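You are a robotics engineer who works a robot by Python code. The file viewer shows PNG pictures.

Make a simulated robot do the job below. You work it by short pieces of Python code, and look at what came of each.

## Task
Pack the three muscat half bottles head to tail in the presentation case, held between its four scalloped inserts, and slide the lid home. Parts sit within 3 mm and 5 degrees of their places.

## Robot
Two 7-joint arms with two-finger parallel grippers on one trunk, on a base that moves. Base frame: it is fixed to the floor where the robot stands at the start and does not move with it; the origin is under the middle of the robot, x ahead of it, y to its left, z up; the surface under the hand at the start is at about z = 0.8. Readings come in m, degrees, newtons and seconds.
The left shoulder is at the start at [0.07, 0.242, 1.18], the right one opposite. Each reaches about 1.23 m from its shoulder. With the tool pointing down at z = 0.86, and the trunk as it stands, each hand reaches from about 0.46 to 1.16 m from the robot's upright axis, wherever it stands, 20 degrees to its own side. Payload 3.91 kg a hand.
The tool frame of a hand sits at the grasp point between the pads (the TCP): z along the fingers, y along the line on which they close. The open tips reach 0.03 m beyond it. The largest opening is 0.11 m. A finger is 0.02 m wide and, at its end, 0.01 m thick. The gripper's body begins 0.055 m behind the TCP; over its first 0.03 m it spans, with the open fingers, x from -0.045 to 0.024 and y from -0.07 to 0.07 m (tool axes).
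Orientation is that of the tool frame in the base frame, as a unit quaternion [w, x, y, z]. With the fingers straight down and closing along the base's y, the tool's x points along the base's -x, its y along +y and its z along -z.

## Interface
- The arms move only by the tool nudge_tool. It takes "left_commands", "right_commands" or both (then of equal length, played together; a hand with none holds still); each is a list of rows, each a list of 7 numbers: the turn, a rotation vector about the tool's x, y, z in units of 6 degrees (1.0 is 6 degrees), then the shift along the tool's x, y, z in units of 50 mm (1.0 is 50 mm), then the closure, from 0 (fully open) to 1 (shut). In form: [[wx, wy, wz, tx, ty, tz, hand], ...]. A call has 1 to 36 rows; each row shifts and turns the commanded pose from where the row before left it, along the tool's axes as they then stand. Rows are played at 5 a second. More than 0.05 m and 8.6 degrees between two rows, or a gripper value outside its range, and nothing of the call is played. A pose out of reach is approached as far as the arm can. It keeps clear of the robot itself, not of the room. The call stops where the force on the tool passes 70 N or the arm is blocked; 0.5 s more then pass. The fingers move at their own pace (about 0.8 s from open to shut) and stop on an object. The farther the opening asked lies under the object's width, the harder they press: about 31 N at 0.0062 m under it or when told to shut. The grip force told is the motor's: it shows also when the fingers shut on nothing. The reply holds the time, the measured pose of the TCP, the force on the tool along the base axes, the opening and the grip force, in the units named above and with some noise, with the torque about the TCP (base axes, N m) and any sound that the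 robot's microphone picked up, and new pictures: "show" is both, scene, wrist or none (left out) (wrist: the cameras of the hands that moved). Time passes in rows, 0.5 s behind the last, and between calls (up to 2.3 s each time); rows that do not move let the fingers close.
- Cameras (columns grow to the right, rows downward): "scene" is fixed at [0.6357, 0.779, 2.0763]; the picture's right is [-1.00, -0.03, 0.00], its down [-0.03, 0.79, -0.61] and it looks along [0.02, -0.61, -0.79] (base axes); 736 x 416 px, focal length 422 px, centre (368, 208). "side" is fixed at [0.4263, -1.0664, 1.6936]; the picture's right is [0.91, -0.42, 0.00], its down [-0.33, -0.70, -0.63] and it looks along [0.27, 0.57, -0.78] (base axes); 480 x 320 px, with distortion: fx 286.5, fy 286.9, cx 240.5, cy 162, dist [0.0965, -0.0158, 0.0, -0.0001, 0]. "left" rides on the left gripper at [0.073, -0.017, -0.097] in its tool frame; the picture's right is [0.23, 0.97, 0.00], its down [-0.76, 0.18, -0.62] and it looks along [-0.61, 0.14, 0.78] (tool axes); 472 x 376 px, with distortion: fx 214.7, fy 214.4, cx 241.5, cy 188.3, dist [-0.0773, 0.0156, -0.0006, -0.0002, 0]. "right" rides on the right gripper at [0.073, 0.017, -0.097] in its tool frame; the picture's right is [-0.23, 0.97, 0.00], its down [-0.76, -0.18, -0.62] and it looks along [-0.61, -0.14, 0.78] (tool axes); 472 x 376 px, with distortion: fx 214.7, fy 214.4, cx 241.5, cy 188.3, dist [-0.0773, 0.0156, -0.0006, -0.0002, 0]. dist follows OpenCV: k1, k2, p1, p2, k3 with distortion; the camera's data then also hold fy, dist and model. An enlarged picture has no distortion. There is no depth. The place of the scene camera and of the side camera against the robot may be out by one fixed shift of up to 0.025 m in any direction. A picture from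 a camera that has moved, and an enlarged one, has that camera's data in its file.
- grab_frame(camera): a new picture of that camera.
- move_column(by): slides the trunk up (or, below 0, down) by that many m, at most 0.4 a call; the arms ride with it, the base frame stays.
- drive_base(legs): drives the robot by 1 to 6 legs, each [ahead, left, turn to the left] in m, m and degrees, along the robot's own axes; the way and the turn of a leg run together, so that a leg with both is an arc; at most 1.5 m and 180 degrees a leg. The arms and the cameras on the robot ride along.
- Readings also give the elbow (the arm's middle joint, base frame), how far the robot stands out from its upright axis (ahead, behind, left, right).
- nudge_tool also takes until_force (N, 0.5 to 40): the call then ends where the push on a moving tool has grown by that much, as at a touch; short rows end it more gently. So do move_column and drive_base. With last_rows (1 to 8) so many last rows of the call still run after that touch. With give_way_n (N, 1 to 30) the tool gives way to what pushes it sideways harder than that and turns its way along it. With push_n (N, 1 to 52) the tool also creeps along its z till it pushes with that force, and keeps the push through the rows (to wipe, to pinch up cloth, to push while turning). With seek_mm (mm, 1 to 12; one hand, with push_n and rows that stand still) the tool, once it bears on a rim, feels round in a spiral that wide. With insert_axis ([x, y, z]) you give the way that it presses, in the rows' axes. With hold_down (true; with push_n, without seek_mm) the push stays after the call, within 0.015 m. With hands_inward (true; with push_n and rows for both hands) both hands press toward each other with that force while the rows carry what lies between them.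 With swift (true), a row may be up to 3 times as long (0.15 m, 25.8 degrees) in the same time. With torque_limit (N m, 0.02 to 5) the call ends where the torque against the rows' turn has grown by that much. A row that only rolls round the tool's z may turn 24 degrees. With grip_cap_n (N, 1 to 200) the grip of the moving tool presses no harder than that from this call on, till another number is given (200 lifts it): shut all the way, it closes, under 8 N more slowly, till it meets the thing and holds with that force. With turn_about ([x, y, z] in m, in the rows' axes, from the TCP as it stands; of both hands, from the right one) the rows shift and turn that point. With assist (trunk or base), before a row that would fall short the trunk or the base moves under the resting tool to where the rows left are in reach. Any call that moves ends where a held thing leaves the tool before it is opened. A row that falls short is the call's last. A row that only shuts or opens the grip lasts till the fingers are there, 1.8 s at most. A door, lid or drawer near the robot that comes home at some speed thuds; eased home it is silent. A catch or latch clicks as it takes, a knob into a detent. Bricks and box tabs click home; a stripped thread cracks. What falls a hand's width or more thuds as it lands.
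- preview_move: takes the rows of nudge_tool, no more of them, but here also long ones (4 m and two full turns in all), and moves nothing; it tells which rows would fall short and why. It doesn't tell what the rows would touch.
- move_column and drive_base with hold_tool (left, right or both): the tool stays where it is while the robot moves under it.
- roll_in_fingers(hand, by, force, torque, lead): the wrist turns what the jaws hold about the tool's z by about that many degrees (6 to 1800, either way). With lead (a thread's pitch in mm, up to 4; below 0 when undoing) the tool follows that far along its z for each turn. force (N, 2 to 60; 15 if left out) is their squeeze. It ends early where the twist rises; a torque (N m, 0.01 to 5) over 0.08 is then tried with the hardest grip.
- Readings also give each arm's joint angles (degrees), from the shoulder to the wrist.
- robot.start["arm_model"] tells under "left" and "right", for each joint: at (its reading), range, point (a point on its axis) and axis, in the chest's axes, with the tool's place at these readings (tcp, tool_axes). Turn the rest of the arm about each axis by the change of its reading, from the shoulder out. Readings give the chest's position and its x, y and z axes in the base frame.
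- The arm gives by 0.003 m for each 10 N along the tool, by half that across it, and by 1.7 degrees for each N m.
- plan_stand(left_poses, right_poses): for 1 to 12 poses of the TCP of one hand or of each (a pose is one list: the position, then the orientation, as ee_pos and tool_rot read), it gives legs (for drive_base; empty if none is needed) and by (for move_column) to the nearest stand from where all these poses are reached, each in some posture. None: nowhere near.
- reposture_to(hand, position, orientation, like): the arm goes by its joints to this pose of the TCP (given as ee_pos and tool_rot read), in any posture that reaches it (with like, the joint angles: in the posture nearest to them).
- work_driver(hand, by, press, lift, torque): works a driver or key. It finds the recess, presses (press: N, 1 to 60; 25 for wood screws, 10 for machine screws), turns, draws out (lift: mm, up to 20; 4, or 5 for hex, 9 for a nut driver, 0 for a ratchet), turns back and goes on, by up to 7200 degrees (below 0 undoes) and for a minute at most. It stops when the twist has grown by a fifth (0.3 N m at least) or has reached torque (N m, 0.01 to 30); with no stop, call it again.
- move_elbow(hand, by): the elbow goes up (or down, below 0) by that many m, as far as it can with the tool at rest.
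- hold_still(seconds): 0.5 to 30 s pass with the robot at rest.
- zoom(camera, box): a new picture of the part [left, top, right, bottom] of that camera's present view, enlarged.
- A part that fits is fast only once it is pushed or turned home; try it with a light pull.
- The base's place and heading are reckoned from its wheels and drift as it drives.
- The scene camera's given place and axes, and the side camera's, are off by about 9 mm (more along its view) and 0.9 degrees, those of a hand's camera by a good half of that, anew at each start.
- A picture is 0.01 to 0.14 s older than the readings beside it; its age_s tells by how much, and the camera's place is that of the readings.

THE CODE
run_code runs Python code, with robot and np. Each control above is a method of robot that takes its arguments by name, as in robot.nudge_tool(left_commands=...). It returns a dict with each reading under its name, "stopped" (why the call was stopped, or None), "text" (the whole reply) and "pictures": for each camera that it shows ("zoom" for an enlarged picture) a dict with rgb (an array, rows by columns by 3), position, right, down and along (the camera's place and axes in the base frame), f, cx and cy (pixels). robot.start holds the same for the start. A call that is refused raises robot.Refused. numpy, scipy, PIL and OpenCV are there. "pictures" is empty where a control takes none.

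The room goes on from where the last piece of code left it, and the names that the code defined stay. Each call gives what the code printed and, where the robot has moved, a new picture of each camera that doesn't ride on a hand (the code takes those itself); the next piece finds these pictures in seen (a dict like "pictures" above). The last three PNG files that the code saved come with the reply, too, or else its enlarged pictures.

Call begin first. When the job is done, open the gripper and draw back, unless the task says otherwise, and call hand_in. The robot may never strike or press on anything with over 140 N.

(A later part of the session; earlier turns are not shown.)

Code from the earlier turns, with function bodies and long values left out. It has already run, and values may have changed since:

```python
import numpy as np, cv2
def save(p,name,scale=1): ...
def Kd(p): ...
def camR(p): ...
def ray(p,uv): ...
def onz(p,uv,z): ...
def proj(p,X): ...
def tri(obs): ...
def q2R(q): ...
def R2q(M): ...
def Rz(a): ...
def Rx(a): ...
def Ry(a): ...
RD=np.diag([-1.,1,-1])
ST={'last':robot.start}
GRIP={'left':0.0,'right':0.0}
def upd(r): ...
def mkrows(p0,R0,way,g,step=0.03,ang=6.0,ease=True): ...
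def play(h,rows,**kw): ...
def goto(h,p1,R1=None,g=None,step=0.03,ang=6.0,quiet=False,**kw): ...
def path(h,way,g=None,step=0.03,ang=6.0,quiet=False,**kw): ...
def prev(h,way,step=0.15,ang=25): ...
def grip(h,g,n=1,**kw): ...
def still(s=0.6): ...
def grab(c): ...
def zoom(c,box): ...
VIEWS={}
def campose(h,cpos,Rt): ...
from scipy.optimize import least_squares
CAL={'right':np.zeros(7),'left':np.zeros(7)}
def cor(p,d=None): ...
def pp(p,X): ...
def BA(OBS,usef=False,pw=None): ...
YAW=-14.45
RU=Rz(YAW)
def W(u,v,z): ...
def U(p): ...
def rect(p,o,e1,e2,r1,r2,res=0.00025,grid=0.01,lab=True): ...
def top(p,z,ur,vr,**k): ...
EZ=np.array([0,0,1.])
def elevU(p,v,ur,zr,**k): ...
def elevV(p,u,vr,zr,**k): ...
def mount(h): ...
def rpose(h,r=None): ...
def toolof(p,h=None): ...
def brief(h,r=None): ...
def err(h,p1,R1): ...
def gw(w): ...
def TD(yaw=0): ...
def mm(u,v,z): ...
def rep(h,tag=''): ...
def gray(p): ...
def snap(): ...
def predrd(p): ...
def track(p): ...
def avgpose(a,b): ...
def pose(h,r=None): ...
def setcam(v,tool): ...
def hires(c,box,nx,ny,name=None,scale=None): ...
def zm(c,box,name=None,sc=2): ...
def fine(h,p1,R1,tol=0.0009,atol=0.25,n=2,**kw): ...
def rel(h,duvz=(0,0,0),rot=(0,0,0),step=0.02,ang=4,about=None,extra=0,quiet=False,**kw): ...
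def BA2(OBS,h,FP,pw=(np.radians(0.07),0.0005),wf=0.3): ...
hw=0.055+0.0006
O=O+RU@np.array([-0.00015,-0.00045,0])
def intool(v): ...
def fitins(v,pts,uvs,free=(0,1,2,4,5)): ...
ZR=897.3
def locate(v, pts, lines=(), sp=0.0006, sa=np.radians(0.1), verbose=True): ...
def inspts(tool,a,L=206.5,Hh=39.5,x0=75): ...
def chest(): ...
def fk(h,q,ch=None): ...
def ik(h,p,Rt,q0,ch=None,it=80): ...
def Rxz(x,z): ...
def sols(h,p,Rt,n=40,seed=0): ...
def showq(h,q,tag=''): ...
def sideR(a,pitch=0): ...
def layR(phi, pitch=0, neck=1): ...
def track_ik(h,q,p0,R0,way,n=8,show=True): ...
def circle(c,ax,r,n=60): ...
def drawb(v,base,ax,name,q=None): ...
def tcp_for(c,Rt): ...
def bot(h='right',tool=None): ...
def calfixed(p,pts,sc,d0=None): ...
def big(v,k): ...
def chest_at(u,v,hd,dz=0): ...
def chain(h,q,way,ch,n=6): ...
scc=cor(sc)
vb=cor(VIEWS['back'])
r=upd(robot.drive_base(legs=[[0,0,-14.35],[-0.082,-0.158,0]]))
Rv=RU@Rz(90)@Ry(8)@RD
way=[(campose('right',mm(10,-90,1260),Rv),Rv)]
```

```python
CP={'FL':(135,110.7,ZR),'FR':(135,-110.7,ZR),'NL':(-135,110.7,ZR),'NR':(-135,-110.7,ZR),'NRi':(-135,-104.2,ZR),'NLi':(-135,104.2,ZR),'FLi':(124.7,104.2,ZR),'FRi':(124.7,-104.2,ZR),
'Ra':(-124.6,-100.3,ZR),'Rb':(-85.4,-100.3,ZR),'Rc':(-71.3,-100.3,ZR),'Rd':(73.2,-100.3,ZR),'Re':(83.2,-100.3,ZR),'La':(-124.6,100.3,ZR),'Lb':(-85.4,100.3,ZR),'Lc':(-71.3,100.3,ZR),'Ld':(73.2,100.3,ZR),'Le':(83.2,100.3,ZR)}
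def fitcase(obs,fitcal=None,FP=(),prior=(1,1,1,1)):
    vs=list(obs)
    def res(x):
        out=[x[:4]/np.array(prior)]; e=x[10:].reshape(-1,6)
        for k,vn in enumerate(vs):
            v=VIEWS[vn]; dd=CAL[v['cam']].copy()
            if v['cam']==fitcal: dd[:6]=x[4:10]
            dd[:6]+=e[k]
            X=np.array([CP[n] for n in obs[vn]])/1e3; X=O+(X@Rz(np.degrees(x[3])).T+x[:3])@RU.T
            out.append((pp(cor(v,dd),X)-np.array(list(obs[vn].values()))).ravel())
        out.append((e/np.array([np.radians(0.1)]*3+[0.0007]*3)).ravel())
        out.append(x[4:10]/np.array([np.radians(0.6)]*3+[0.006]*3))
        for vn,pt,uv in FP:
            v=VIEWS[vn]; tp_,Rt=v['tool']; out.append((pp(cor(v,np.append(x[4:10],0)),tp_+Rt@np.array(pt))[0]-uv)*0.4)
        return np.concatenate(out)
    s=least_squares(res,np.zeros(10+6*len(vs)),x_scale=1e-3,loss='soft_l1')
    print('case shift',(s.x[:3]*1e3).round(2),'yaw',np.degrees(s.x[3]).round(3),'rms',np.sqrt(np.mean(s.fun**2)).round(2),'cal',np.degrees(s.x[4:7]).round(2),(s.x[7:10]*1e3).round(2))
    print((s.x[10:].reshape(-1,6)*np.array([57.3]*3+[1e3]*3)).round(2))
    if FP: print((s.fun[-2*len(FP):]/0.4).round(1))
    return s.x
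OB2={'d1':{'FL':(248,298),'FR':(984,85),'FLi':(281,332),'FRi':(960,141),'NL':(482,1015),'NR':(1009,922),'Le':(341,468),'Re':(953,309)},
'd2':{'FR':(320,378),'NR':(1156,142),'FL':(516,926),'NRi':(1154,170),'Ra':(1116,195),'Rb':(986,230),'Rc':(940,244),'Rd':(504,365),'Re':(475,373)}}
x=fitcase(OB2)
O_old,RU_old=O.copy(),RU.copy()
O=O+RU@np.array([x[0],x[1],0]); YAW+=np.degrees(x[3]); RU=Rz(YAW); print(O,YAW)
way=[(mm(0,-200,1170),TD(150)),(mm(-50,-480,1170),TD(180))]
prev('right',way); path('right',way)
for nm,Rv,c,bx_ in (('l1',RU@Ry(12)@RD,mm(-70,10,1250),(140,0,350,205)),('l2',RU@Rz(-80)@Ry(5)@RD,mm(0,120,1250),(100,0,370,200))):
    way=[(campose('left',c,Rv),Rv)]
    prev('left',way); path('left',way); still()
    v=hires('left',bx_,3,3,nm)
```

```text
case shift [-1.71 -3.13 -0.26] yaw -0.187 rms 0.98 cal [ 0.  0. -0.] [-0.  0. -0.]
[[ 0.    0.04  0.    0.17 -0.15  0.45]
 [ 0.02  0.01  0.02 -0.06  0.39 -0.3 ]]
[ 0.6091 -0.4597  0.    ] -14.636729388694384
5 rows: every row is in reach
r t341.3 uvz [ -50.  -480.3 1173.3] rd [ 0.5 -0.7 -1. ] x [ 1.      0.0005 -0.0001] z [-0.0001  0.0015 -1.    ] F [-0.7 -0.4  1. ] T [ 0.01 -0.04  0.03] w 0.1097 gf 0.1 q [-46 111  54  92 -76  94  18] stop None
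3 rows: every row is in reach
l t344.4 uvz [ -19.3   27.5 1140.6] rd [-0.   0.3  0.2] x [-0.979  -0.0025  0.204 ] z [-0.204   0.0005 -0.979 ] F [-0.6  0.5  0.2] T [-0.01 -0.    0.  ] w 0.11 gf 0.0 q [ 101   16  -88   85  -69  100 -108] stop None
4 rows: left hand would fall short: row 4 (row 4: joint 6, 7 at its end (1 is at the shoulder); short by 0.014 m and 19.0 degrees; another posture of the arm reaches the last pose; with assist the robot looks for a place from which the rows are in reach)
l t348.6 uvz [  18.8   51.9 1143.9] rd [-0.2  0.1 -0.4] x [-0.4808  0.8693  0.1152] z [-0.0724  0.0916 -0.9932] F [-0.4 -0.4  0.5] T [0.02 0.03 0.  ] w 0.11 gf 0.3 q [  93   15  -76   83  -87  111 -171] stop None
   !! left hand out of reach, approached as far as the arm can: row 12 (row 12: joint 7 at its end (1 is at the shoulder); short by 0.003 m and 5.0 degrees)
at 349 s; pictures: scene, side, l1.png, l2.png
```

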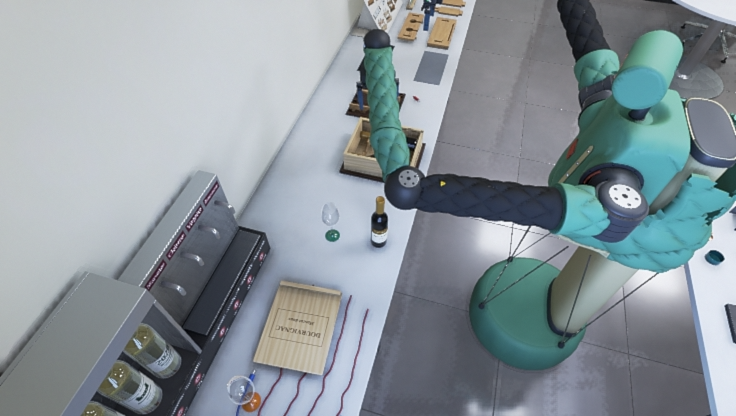

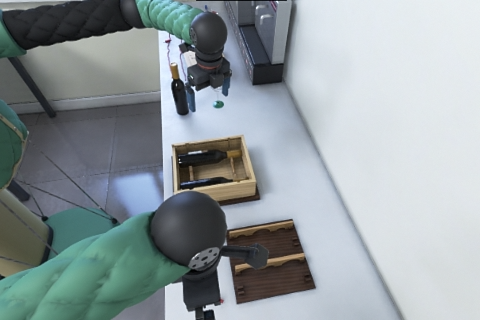

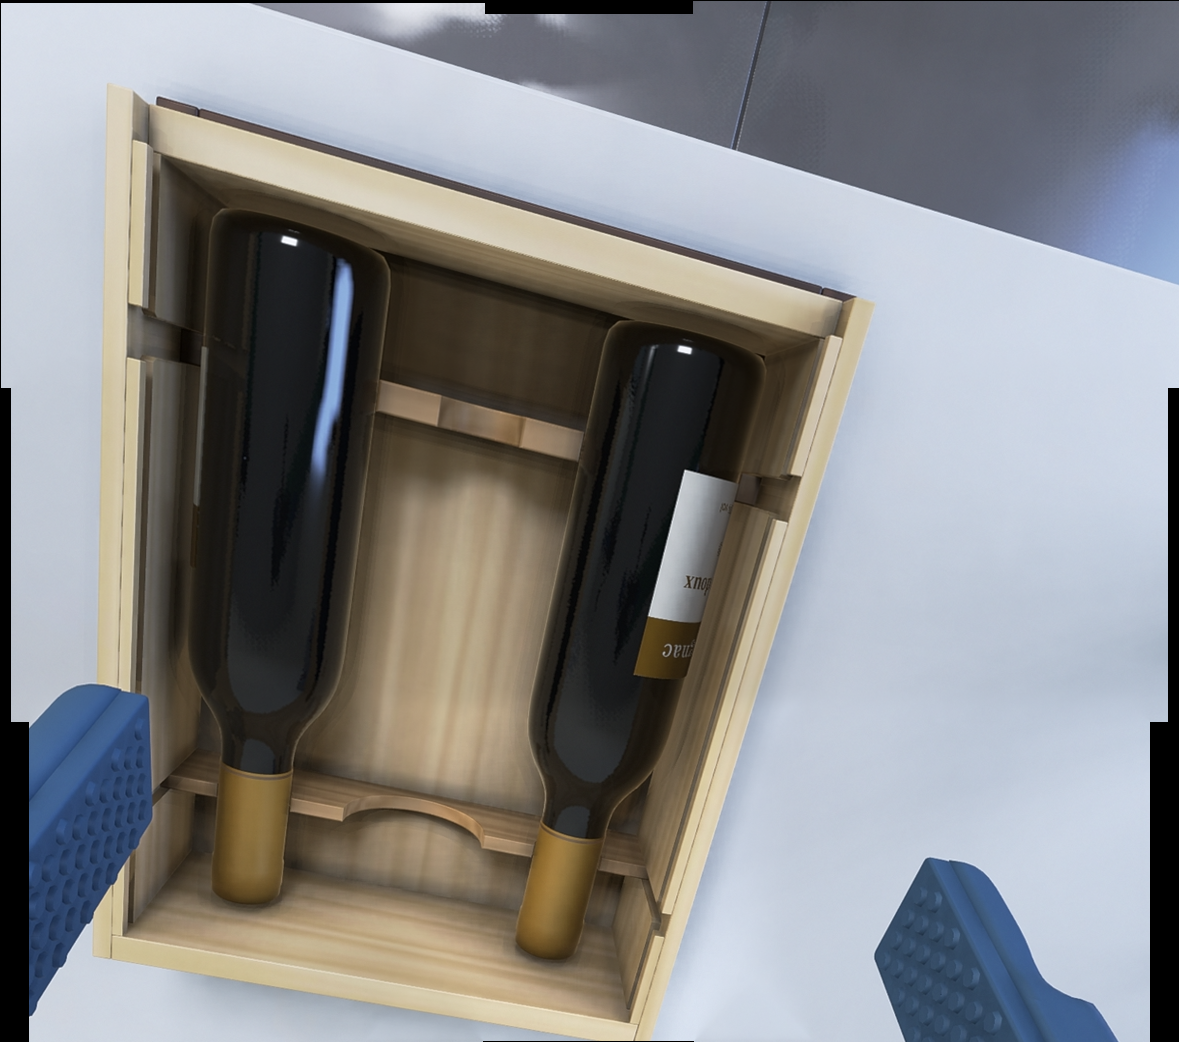

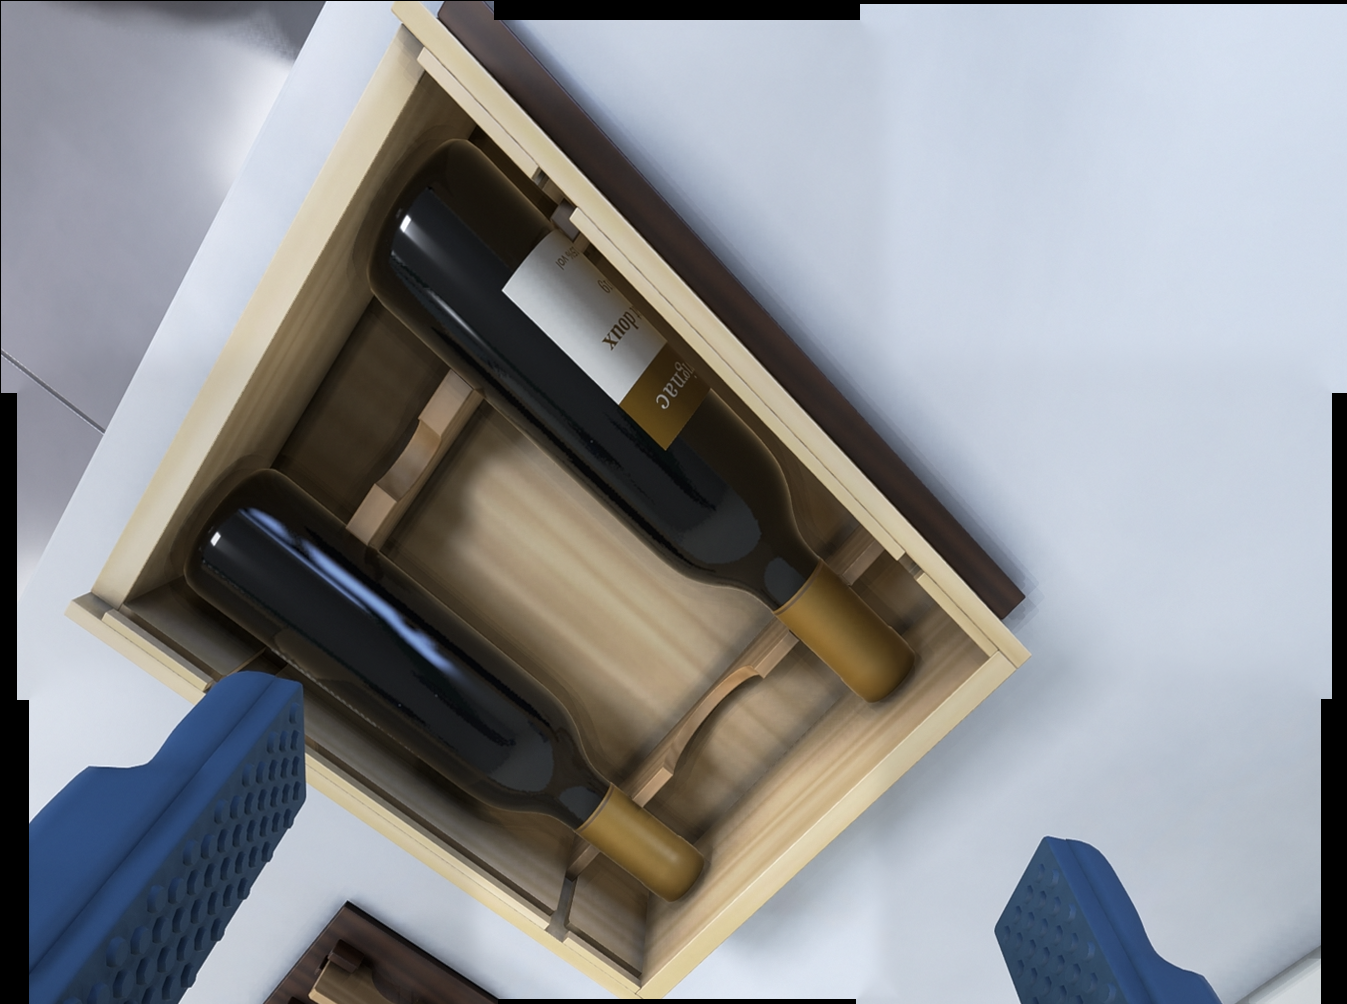

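```python
Rv=RU@Rz(90)@Ry(5)@RD
way=[(mm(0,20,1150),TD(10)),(campose('left',mm(20,-110,1240),Rv),Rv)]
prev('left',way); path('left',way); still()
v=hires('left',(100,0,370,200),3,3,'l3')
```

```text
7 rows: every row is in reach
l t355.9 uvz [   0.2  -44.  1137.4] rd [-0.2  0.3  0.6] x [-0.0029 -0.9964  0.0843] z [ 0.0015 -0.0843 -0.9964] F [-1.5  0.3 -0.2] T [0.01 0.03 0.02] w 0.11 gf 0.0 q [101  11 -88  84 -79  90 -17] stop None
at 356 s; pictures: scene, side, l3.png
```

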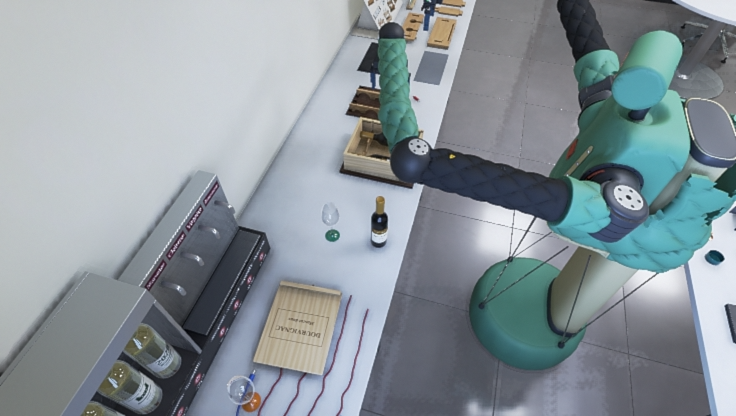

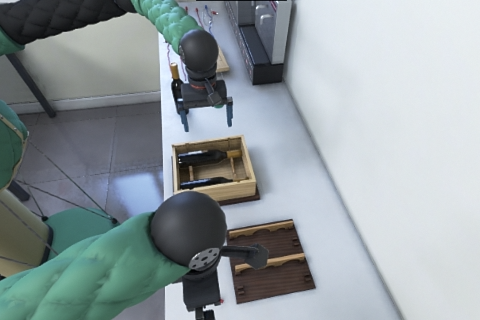

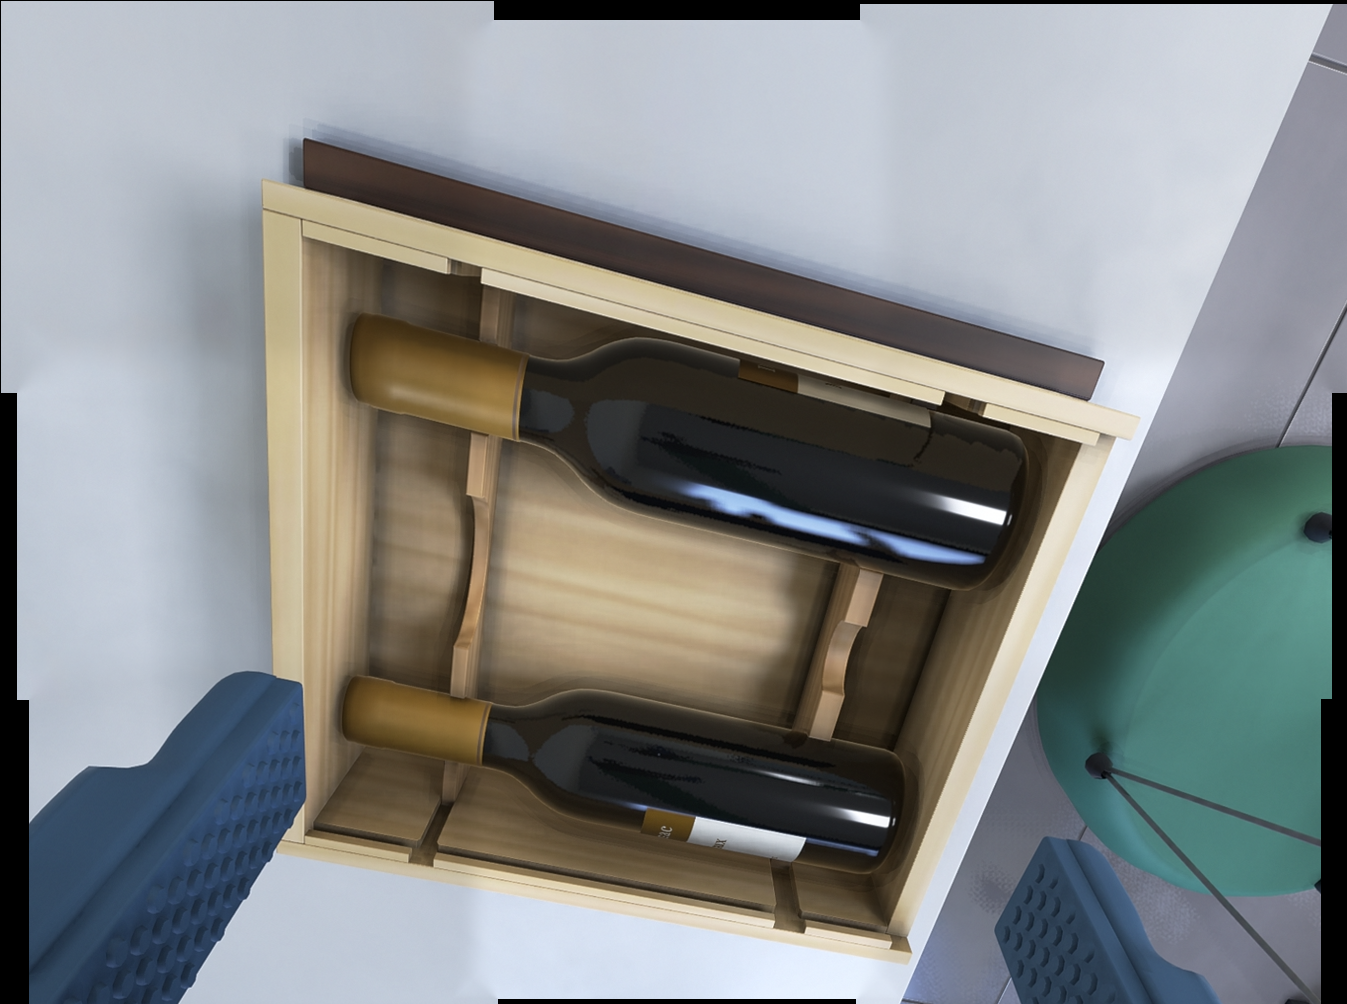

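```python
OB3={'l1':{'NR':(107,83),'NL':(875,302),'FR':(93,956),'NRi':(132,91),'NLi':(853,297),'Rb':(141,306),'Rc':(140,361),'Lb':(789,474),'Lc':(777,519),'FRi':(112,933)},
'l2':{'NR':(65,613),'FL':(1031,655),'La':(416,59),'Lb':(530,177),'Lc':(570,217),'Ld':(895,562),'Le':(914,580),'NLi':(391,10)},
'l3':{'FR':(262,179),'NR':(1141,418),'NL':(908,964),'FL':(277,851),'NRi':(1130,440),'FRi':(302,218),'Ra':(1095,445),'Rb':(982,415),'Rc':(939,405),'Rd':(481,281),'Re':(447,272)}}
FPL=[('l3',(0.01,-hw,0.03),(302,682)),('l3',(-0.01,-hw,0.03),(304,804)),('l3',(0.01,hw,0.03),(1044,836)),('l3',(-0.01,hw,0.03),(994,928))]
x=fitcase(OB3,'left',FPL,prior=(0.002,0.002,0.002,np.radians(0.3)))
CAL['left']=np.append(x[4:10],0); XL=x
B1=mm(-88.7,396.4,869.5)
Rf=TD(0)
q0=ST['last']['left_joint angles']; p0,R0=pose('left')
Rg=sideR(-80,2); pg=B1-Rg[:,2]*0.022; pre=B1-Rg[:,2]*0.13+[0,0,0.09]
way=[(mm(-60,250,1200),TD(90)),(mm(-120,560,1200),TD(100)),(pre+[0,0,0.12],sideR(-80,40)),(pre,Rg),(pg,Rg),(pg+[0,0,0.16],Rg),(mm(-70,250,1040),Rg),(mm(0,120,1040),layR(-60,0,-1)),(mm(50,0,1000),Rf),(mm(50,0,868),Rf)]
track_ik('left',q0,p0,R0,way); prev('left',way)
```

```text
case shift [ 1.04 -1.21 -0.09] yaw -0.019 rms 0.71 cal [ 0.06 -0.06  0.08] [ 4.2  -4.95  0.55]
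[[-0.01 -0.05  0.05 -0.08 -0.24  0.3 ]
 [-0.01  0.03 -0.06  0.02  0.4  -0.28]
 [ 0.    0.01 -0.    0.09  0.28  0.24]]
[-1.1 -0.2  1.1 -1.   1.3 -2.2 -1.3  3.7]
   ok [106  39 -87 104 -75  99 -23] elbow [-288.  686. 1299.] wrist [ -60.  250. 1390.]
   ok [107  68 -87 110 -77 106 -36] elbow [-492.  864. 1248.] wrist [-120.  560. 1390.]
   ok [ 89  80 -85 111 -49  62 -58] elbow [-579.  900. 1177.] wrist [-136.  668. 1206.]
   ok [  66   79  -85  105    1   54 -110] elbow [-583.  898. 1122.] wrist [-144.  711.  971.]
   ok [  61   69  -87  104    2   45 -118] elbow [-510.  864. 1065.] wrist [-125.  605.  877.]
   ok [  73   74  -85  111   -1   42 -102] elbow [-533.  883. 1124.] wrist [-125.  605. 1037.]
   ok [ 75  60 -87 114  -3  25 -99] elbow [-418.  822. 1102.] wrist [-103.  437. 1047.]
   ok [  88   41  -91  101  -49   39 -142] elbow [-281.  698. 1159.] wrist [   0.  285. 1135.]
   ok [ 109    7 -117   79  -65   71 -117] elbow [-198.  409. 1337.] wrist [  50.    0. 1190.]
   ok [ 102    5 -121   77  -70   64 -116] elbow [-181.  393. 1265.] wrist [  50.    0. 1058.]
23 rows: every row is in reach
at 356 s; pictures: scene, side
```

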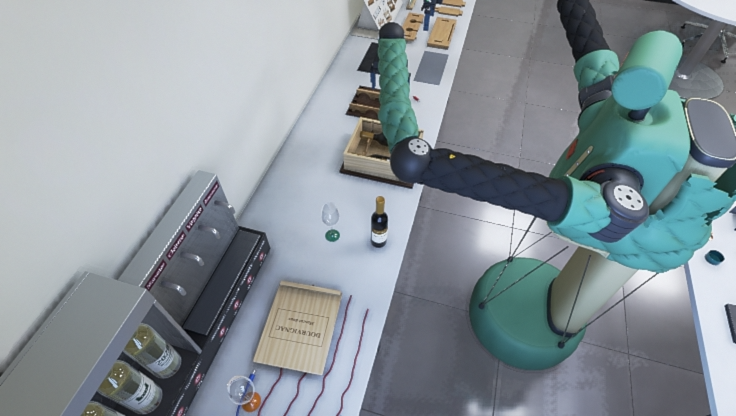

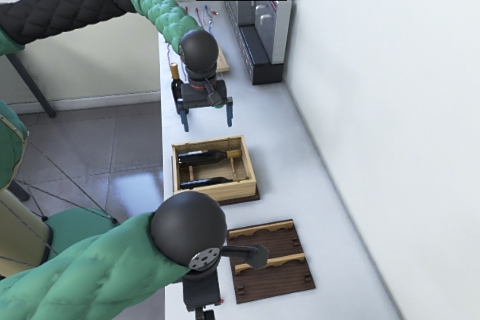

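```python
O_R=O.copy(); O=O+RU@np.array([XL[0],XL[1],0]); O_L=O.copy()
path('left',[(mm(-60,200,1200),TD(90))]); still()
v=hires('left',(150,80,340,230),2,2,'e1')
path('left',way[1:3]); goto('left',pre,Rg,step=0.015); still()
print(U(ST['last']['left_elbow']))
v=hires('left',(150,0,340,230),2,3,'e2'); drawb(v,mm(-88.7,396.4,799.5),EZ,'e2.png')
```

```text
l t358.9 uvz [ -59.4  199.1 1198.6] rd [-0.8  0.5 -0.6] x [-0.0037 -1.      0.0052] z [-0.0047 -0.0052 -1.    ] F [ 0.2  0.4 -0.1] T [-0.02 -0.01  0.  ] w 0.11 gf 0.0 q [106  35 -86 103 -75  98 -20] stop None
l t365.3 uvz [-113.2  524.4 1083.4] rd [-0.7  0.3 -0.3] x [ 0.1136 -0.6297  0.7685] z [ 0.1375 -0.756  -0.6399] F [-0.9 -0.1 -0.2] T [-0.02 -0.01 -0.01] w 0.11 gf 0.2 q [ 87  80 -83 112 -49  61 -57] stop None
l t367.5 uvz [-111.9  528.   964.3] rd [-0.6  1.4  0.6] x [ 0.0023 -0.0372  0.9993] z [ 0.1771 -0.9835 -0.037 ] F [ 0.2 -0.3  0. ] T [ 0.02 -0.01  0.03] w 0.11 gf 0.1 q [  62   79  -81  105    0   54 -110] stop None
[-0.5948  0.9012  1.1249]
at 368 s; pictures: scene, side, e1.png, e2.png
```

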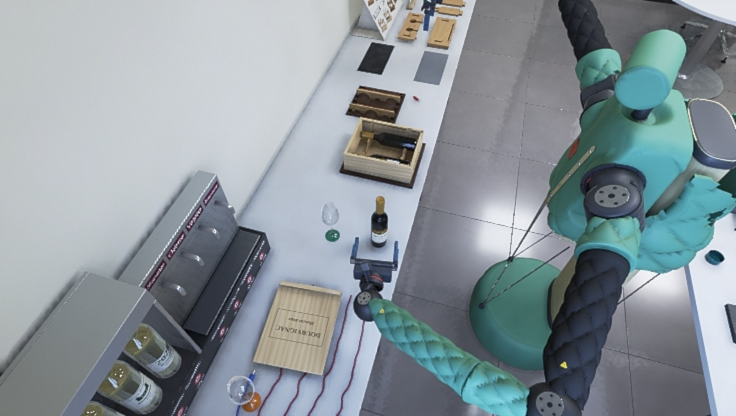

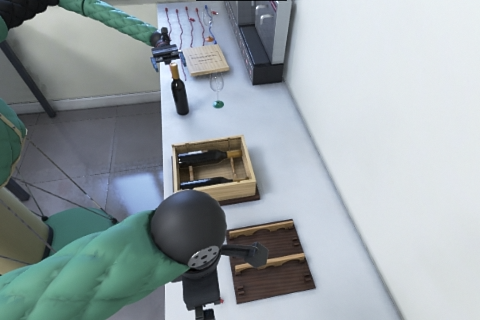

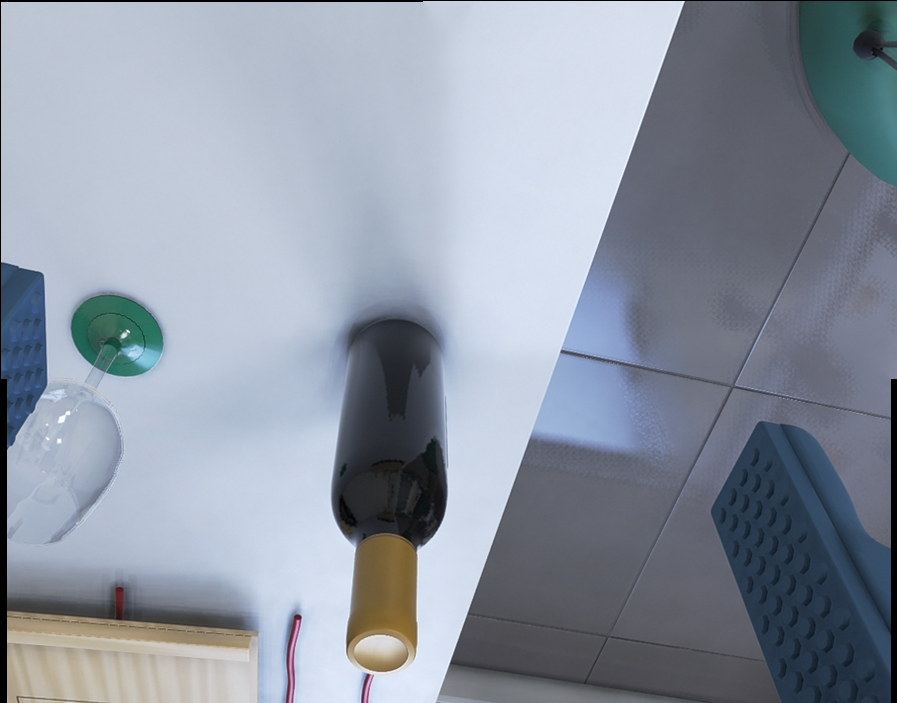

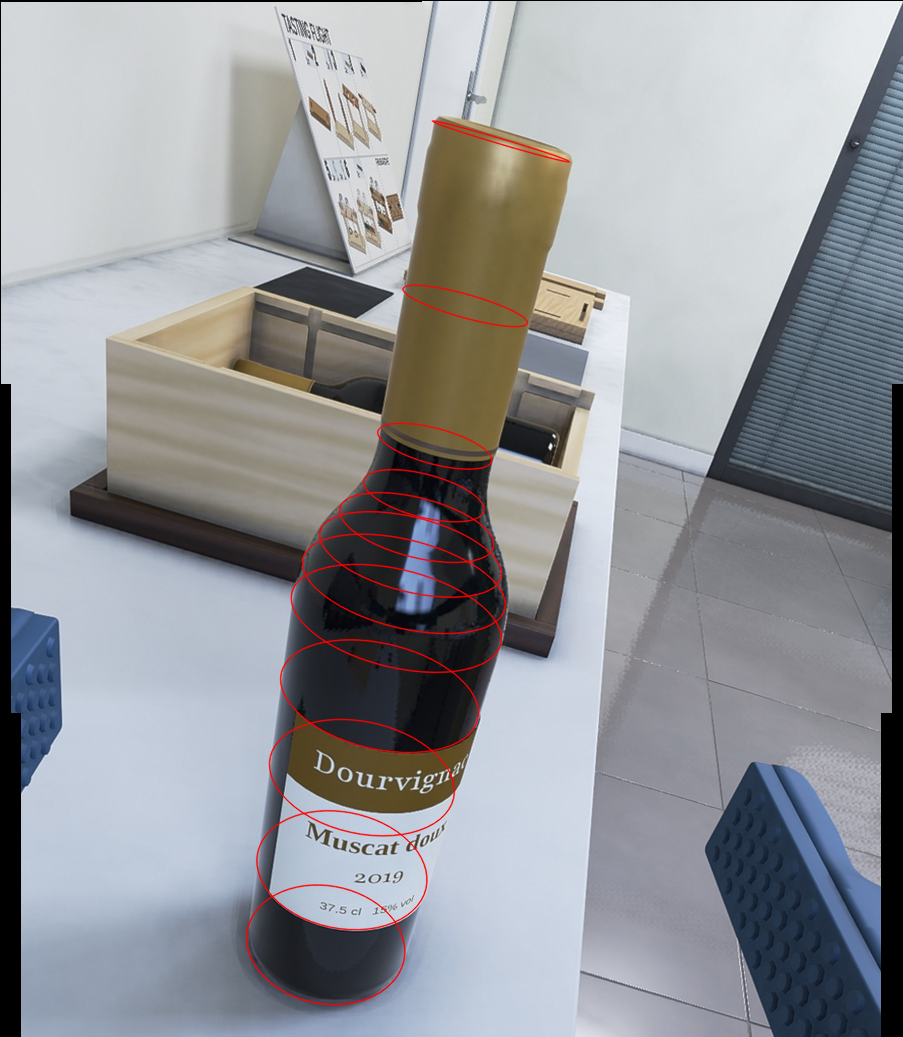

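```python
T1=tri([(cor(VIEWS['e1']),(381,653)),(cor(VIEWS['e2']),(503,138))]); print(U(T1[0])*1e3,T1[1])
B1=T1[0].copy(); B1[2]=0.8700
pg=B1-Rg[:,2]*0.0215
goto('left',pg-Rg[:,2]*0.012+[0,0,0.025],Rg,step=0.01,until_force=6)
goto('left',pg,Rg,step=0.005,until_force=5)
fine('left',pg,Rg,until_force=5)
print(U(ST['last']['left_elbow']))
v=hires('left',(140,0,335,225),2,3,'h1'); drawb(v,B1-[0,0,0.0705],EZ,'h1.png')
save(zoom('scene',(320,190,440,330)),'a.png',1.5)
```

```text
[ -88.4658  398.2216 1039.0502] [0.0007, 0.0007]
l t373.9 uvz [-96.  430.  896.2] rd [-0.4 -0.1  0.5] x [ 0.0037 -0.037   0.9993] z [ 0.1757 -0.9838 -0.0371] F [-0.6 -0.6  0.6] T [-0.01  0.01 -0.04] w 0.11 gf 0.0 q [  60   71  -84  106    1   45 -116] stop None
l t375.8 uvz [-91.2 418.8 869.8] rd [-0.9  0.4 -0.2] x [ 0.0083 -0.0324  0.9994] z [ 0.1671 -0.9854 -0.0333] F [0.1 1.2 0.3] T [0.   0.   0.01] w 0.11 gf 0.1 q [  58   68  -84  104    1   45 -117] stop None
  fine: err 0.92 mm 0.30 deg
l t377.4 uvz [-92.3 420.1 871.3] rd [ 0.1 -0.2 -0.7] x [ 0.0103 -0.0324  0.9994] z [ 0.1759 -0.9838 -0.0337] F [-0.1  0.3  0.7] T [ 0.   -0.01  0.  ] w 0.11 gf 0.0 q [  58   69  -84  104    1   45 -117] stop None
[-0.5223  0.8694  1.0658]
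at 377 s; pictures: scene, side, h1.png, a.png
```

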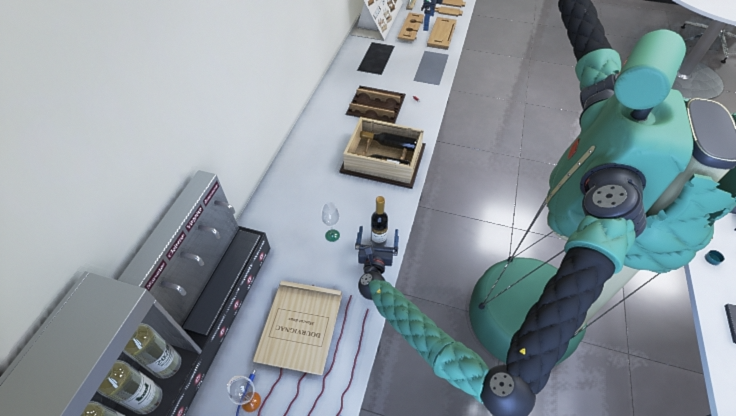

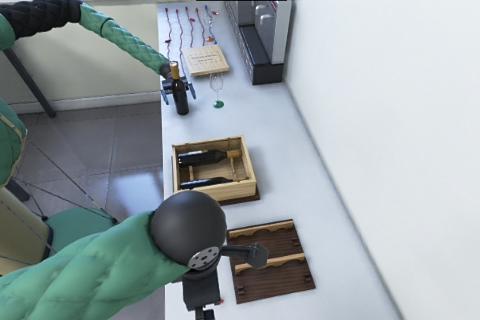

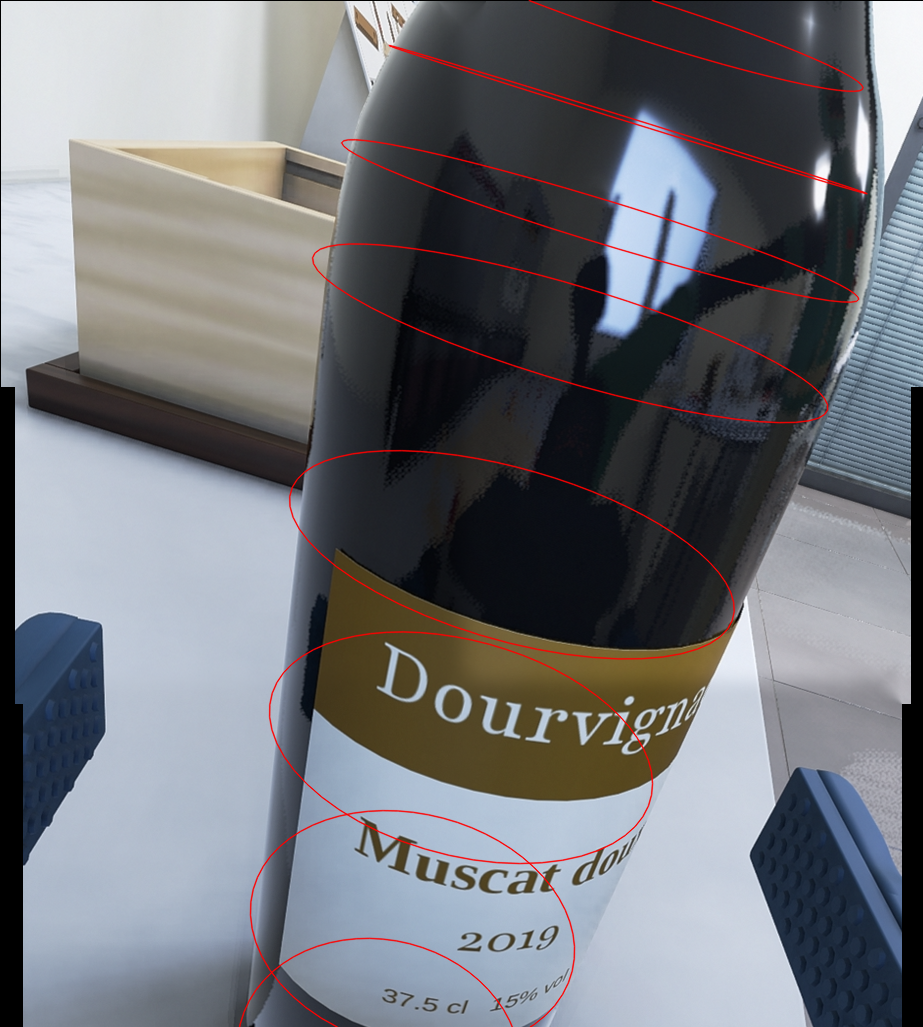

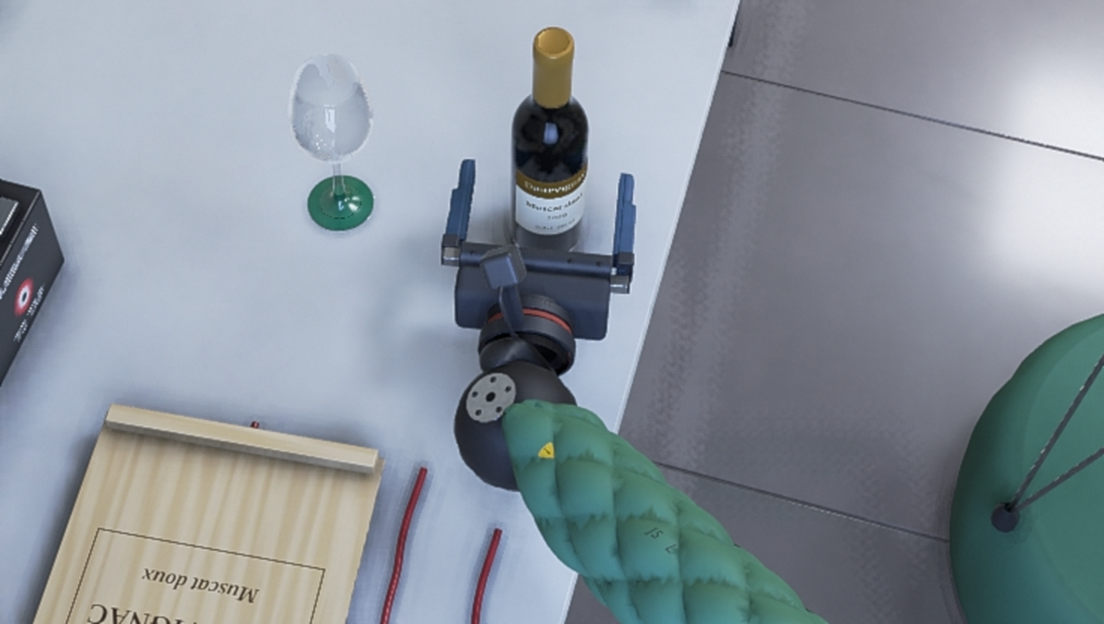

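```python
p,M=pose('left'); off=M.T@(B1-p); print(off*1e3)
dy=off[1]+0.0013; g=GRIP['left']
play('left',[[0,0,0,0,dy/0.05,0,g],[0,0,0,0,0,0,gw(0.066)]]); play('left',[[0,0,0,0,0,0,gw(0.066)]]); grip('left',1.0,n=4)
GP=pose('left'); print(GP[1].T@(B1-[0,0,0.0705]-GP[0]), GP[1].T@EZ)
rel('left',(0,0,6),step=0.002,extra=2)
rel('left',(0,0,12),step=0.003,extra=2); still(1); brief('left')
base_t=np.array([-0.0705,0,0.0245]); ax_t=np.array([0.9994,0,-0.034])
v=hires('left',(140,0,335,225),2,3,'h2'); drawb(v,base_t,ax_t,'h2.png',intool(v))
ref=zm('left',(140,0,335,225))
```

```text
[-0.5483  0.0769 22.2593]
l t380.0 uvz [-94.  420.5 872.4] rd [ 0.2  0.1 -0.1] x [ 0.0059 -0.0361  0.9993] z [ 0.1747 -0.9839 -0.0366] F [ 1.2 -0.1  0.2] T [-0.01 -0.02  0.03] w 0.0575 gf 31.2 q [  58   69  -84  104    1   44 -117] stop None
[-0.072  -0.0015  0.0255] [ 0.9993 -0.0005 -0.0366]
l t381.3 uvz [-94.  419.9 876.3] rd [0.2 0.8 0.2] x [ 0.0072 -0.0423  0.9991] z [ 0.1759 -0.9835 -0.0429] F [-0.1 -0.  -7.5] T [0.14 0.02 0.04] w 0.0575 gf 31.4 q [  58   69  -84  105    0   44 -116] stop None
l t382.8 uvz [-94.3 420.1 889.1] rd [-0.7  0.5  0. ] x [ 0.0062 -0.0349  0.9994] z [ 0.1774 -0.9835 -0.0354] F [ 0.8 -0.1 -7.1] T [0.14 0.03 0.  ] w 0.0575 gf 30.9 q [  59   70  -83  106    0   44 -116] stop None
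l t383.8 uvz [-94.2 420.2 888.9] rd [-0.8  0.5  0. ] x [ 0.0065 -0.0356  0.9993] z [ 0.1767 -0.9836 -0.0362] F [-0.1 -0.4 -7. ] T [ 0.15 -0.   -0.02] w 0.0575 gf 30.9 q [  59   70  -83  106    0   44 -116] stop None
at 384 s; pictures: scene, side, h2.png
```

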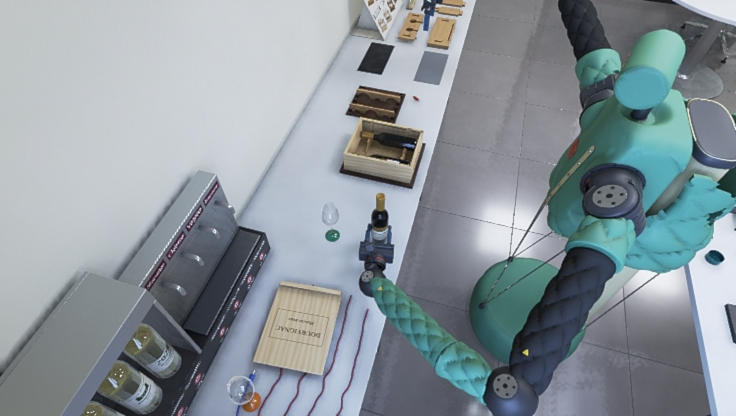

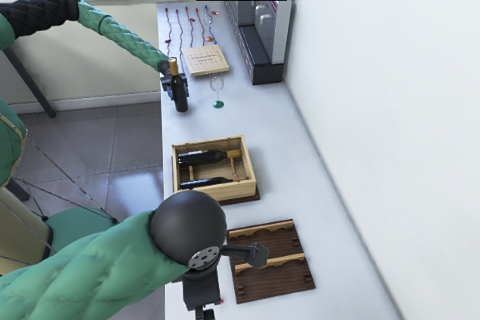

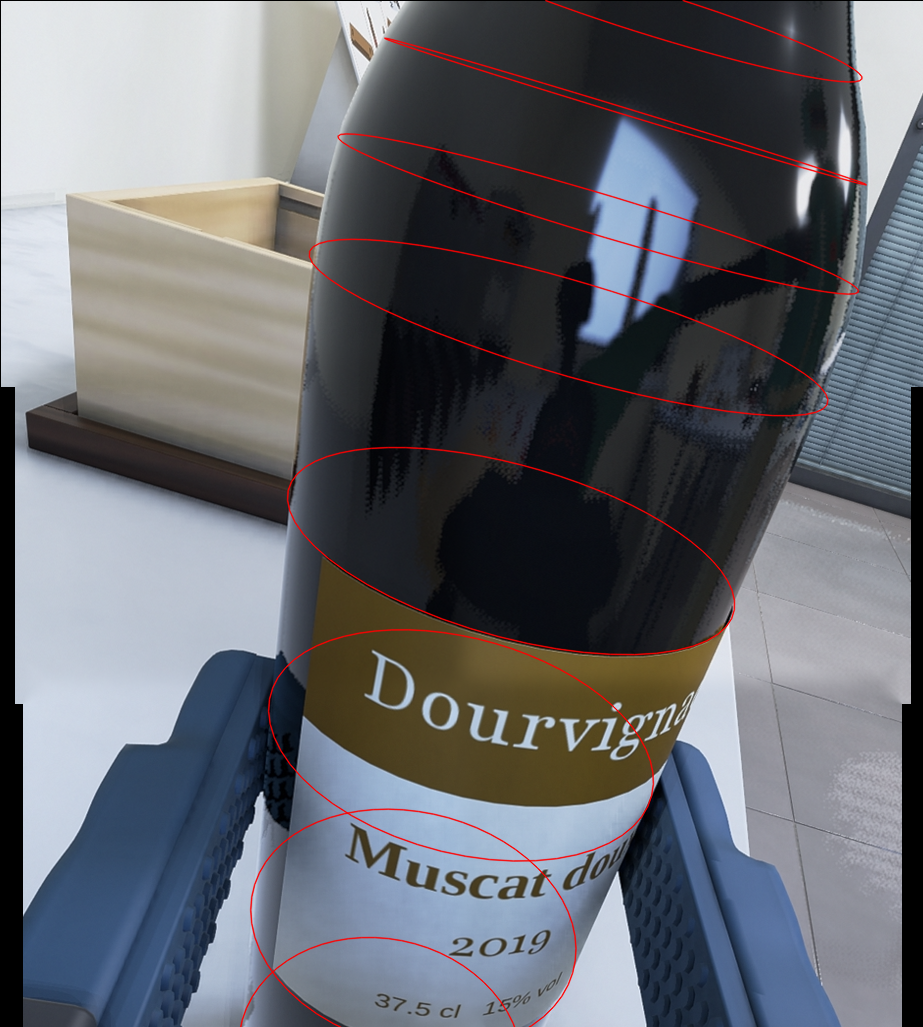

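```python
ct=np.array([0,0,0.0221])
Rf=layR(0,2,-1); R1=layR(-65,2,-1)
way=[(tcp_for(mm(-90,398,1000),Rg),Rg),(tcp_for(mm(-60,230,1010),Rg),Rg)]
way2=[(tcp_for(mm(10,100,1005),R1),R1)]
way3=[(tcp_for(mm(49.5,0,965),Rf),Rf)]
prev('left',way+way2+way3+[(tcp_for(mm(49.5,0,846),Rf),Rf)])
path('left',way,step=0.02,ang=4)
path('left',way2,step=0.015,ang=3.5)
a=zm('left',(140,0,335,225))
path('left',way3,step=0.012,ang=3); still(1); brief('left'); bot('left')
b=zm('left',(140,0,335,225))
save(np.hstack([ref['rgb'],a['rgb'],b['rgb']]),'a.png',1)
```

```text
11 rows: every row is in reach
l t387.8 uvz [ -63.1  251.6 1012.3] rd [-0.5  0.3 -0.2] x [ 0.006  -0.0353  0.9994] z [ 0.1771 -0.9835 -0.0358] F [-0.5 -0.4 -7.6] T [0.14 0.03 0.04] w 0.0575 gf 30.6 q [  72   59  -85  113   -4   26 -102] stop None
l t394.8 uvz [   7.9  120.6 1014.7] rd [-0.2  0.8  0.1] x [-0.9994 -0.0323 -0.0121] z [ 0.0344 -0.906  -0.4219] F [ 0.3 -0.5 -7.1] T [ 0.15 -0.13  0.03] w 0.0575 gf 31.2 q [  81   42  -87  101  -50   36 -146] stop None
l t399.9 uvz [ 47.8  -1.8 988.8] rd [-0.4  0.1 -0.7] x [-0.9993  0.0051 -0.0374] z [ 0.0373 -0.0095 -0.9993] F [ 0.2  0.7 -7.2] T [ 0.05 -0.13  0.01] w 0.0575 gf 30.7 q [ 110    8 -118   82  -68   68 -115] stop None
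l t400.9 uvz [ 47.7  -1.4 988.3] rd [-0.4 -0.4 -0.2] x [-0.9992  0.005  -0.04  ] z [ 0.04   -0.007  -0.9992] F [ 0.3  0.2 -6.8] T [-0.01 -0.13 -0.01] w 0.0575 gf 30.8 q [ 110    8 -118   82  -68   68 -115] stop None
   base [119.1  -1.9 966.6] mid [ 24.1  -1.4 966. ] top [-120.9   -0.7  965.2]
at 401 s; pictures: scene, side, a.png
```

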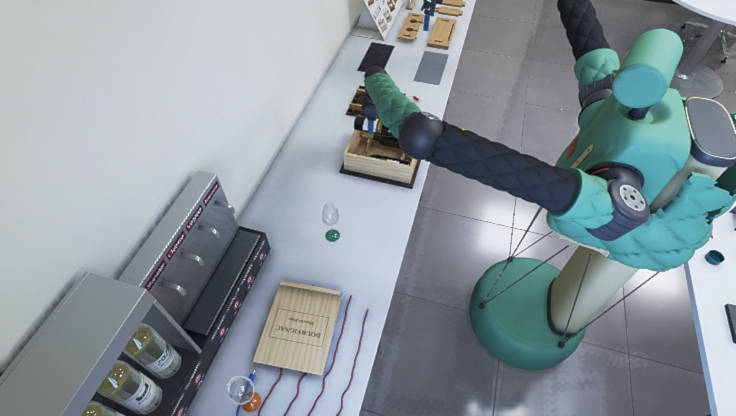

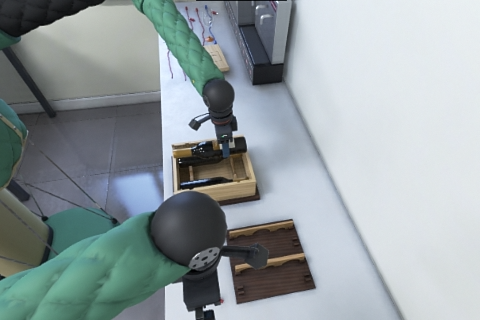

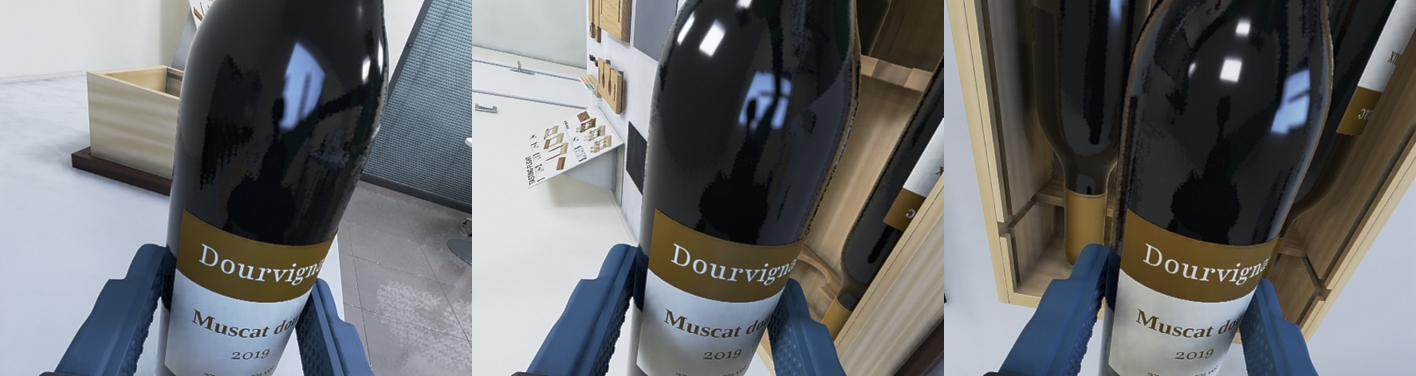

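```python
v=hires('left',(140,0,335,225),2,3,'h3')
def tilted(deg,piv=np.array([0,0,0.0221])):
    Rr=Ry(-deg); return piv+Rr@(base0-piv),Rr@ax0
base0=np.array([-0.0705,0,0.0245]); ax0=np.array([0.9994,0,-0.034])
bt,at=tilted(5); print(bt,at); drawb(v,bt,at,'h3.png',intool(v))
psd=zoom('side',(160,105,270,205)); psd['cam']='side'; save(psd,'b.png',2.5)
```

```text
[-0.0704  0.      0.0183] [0.9986 0.     0.0532]
at 401 s; pictures: h3.png, b.png
```

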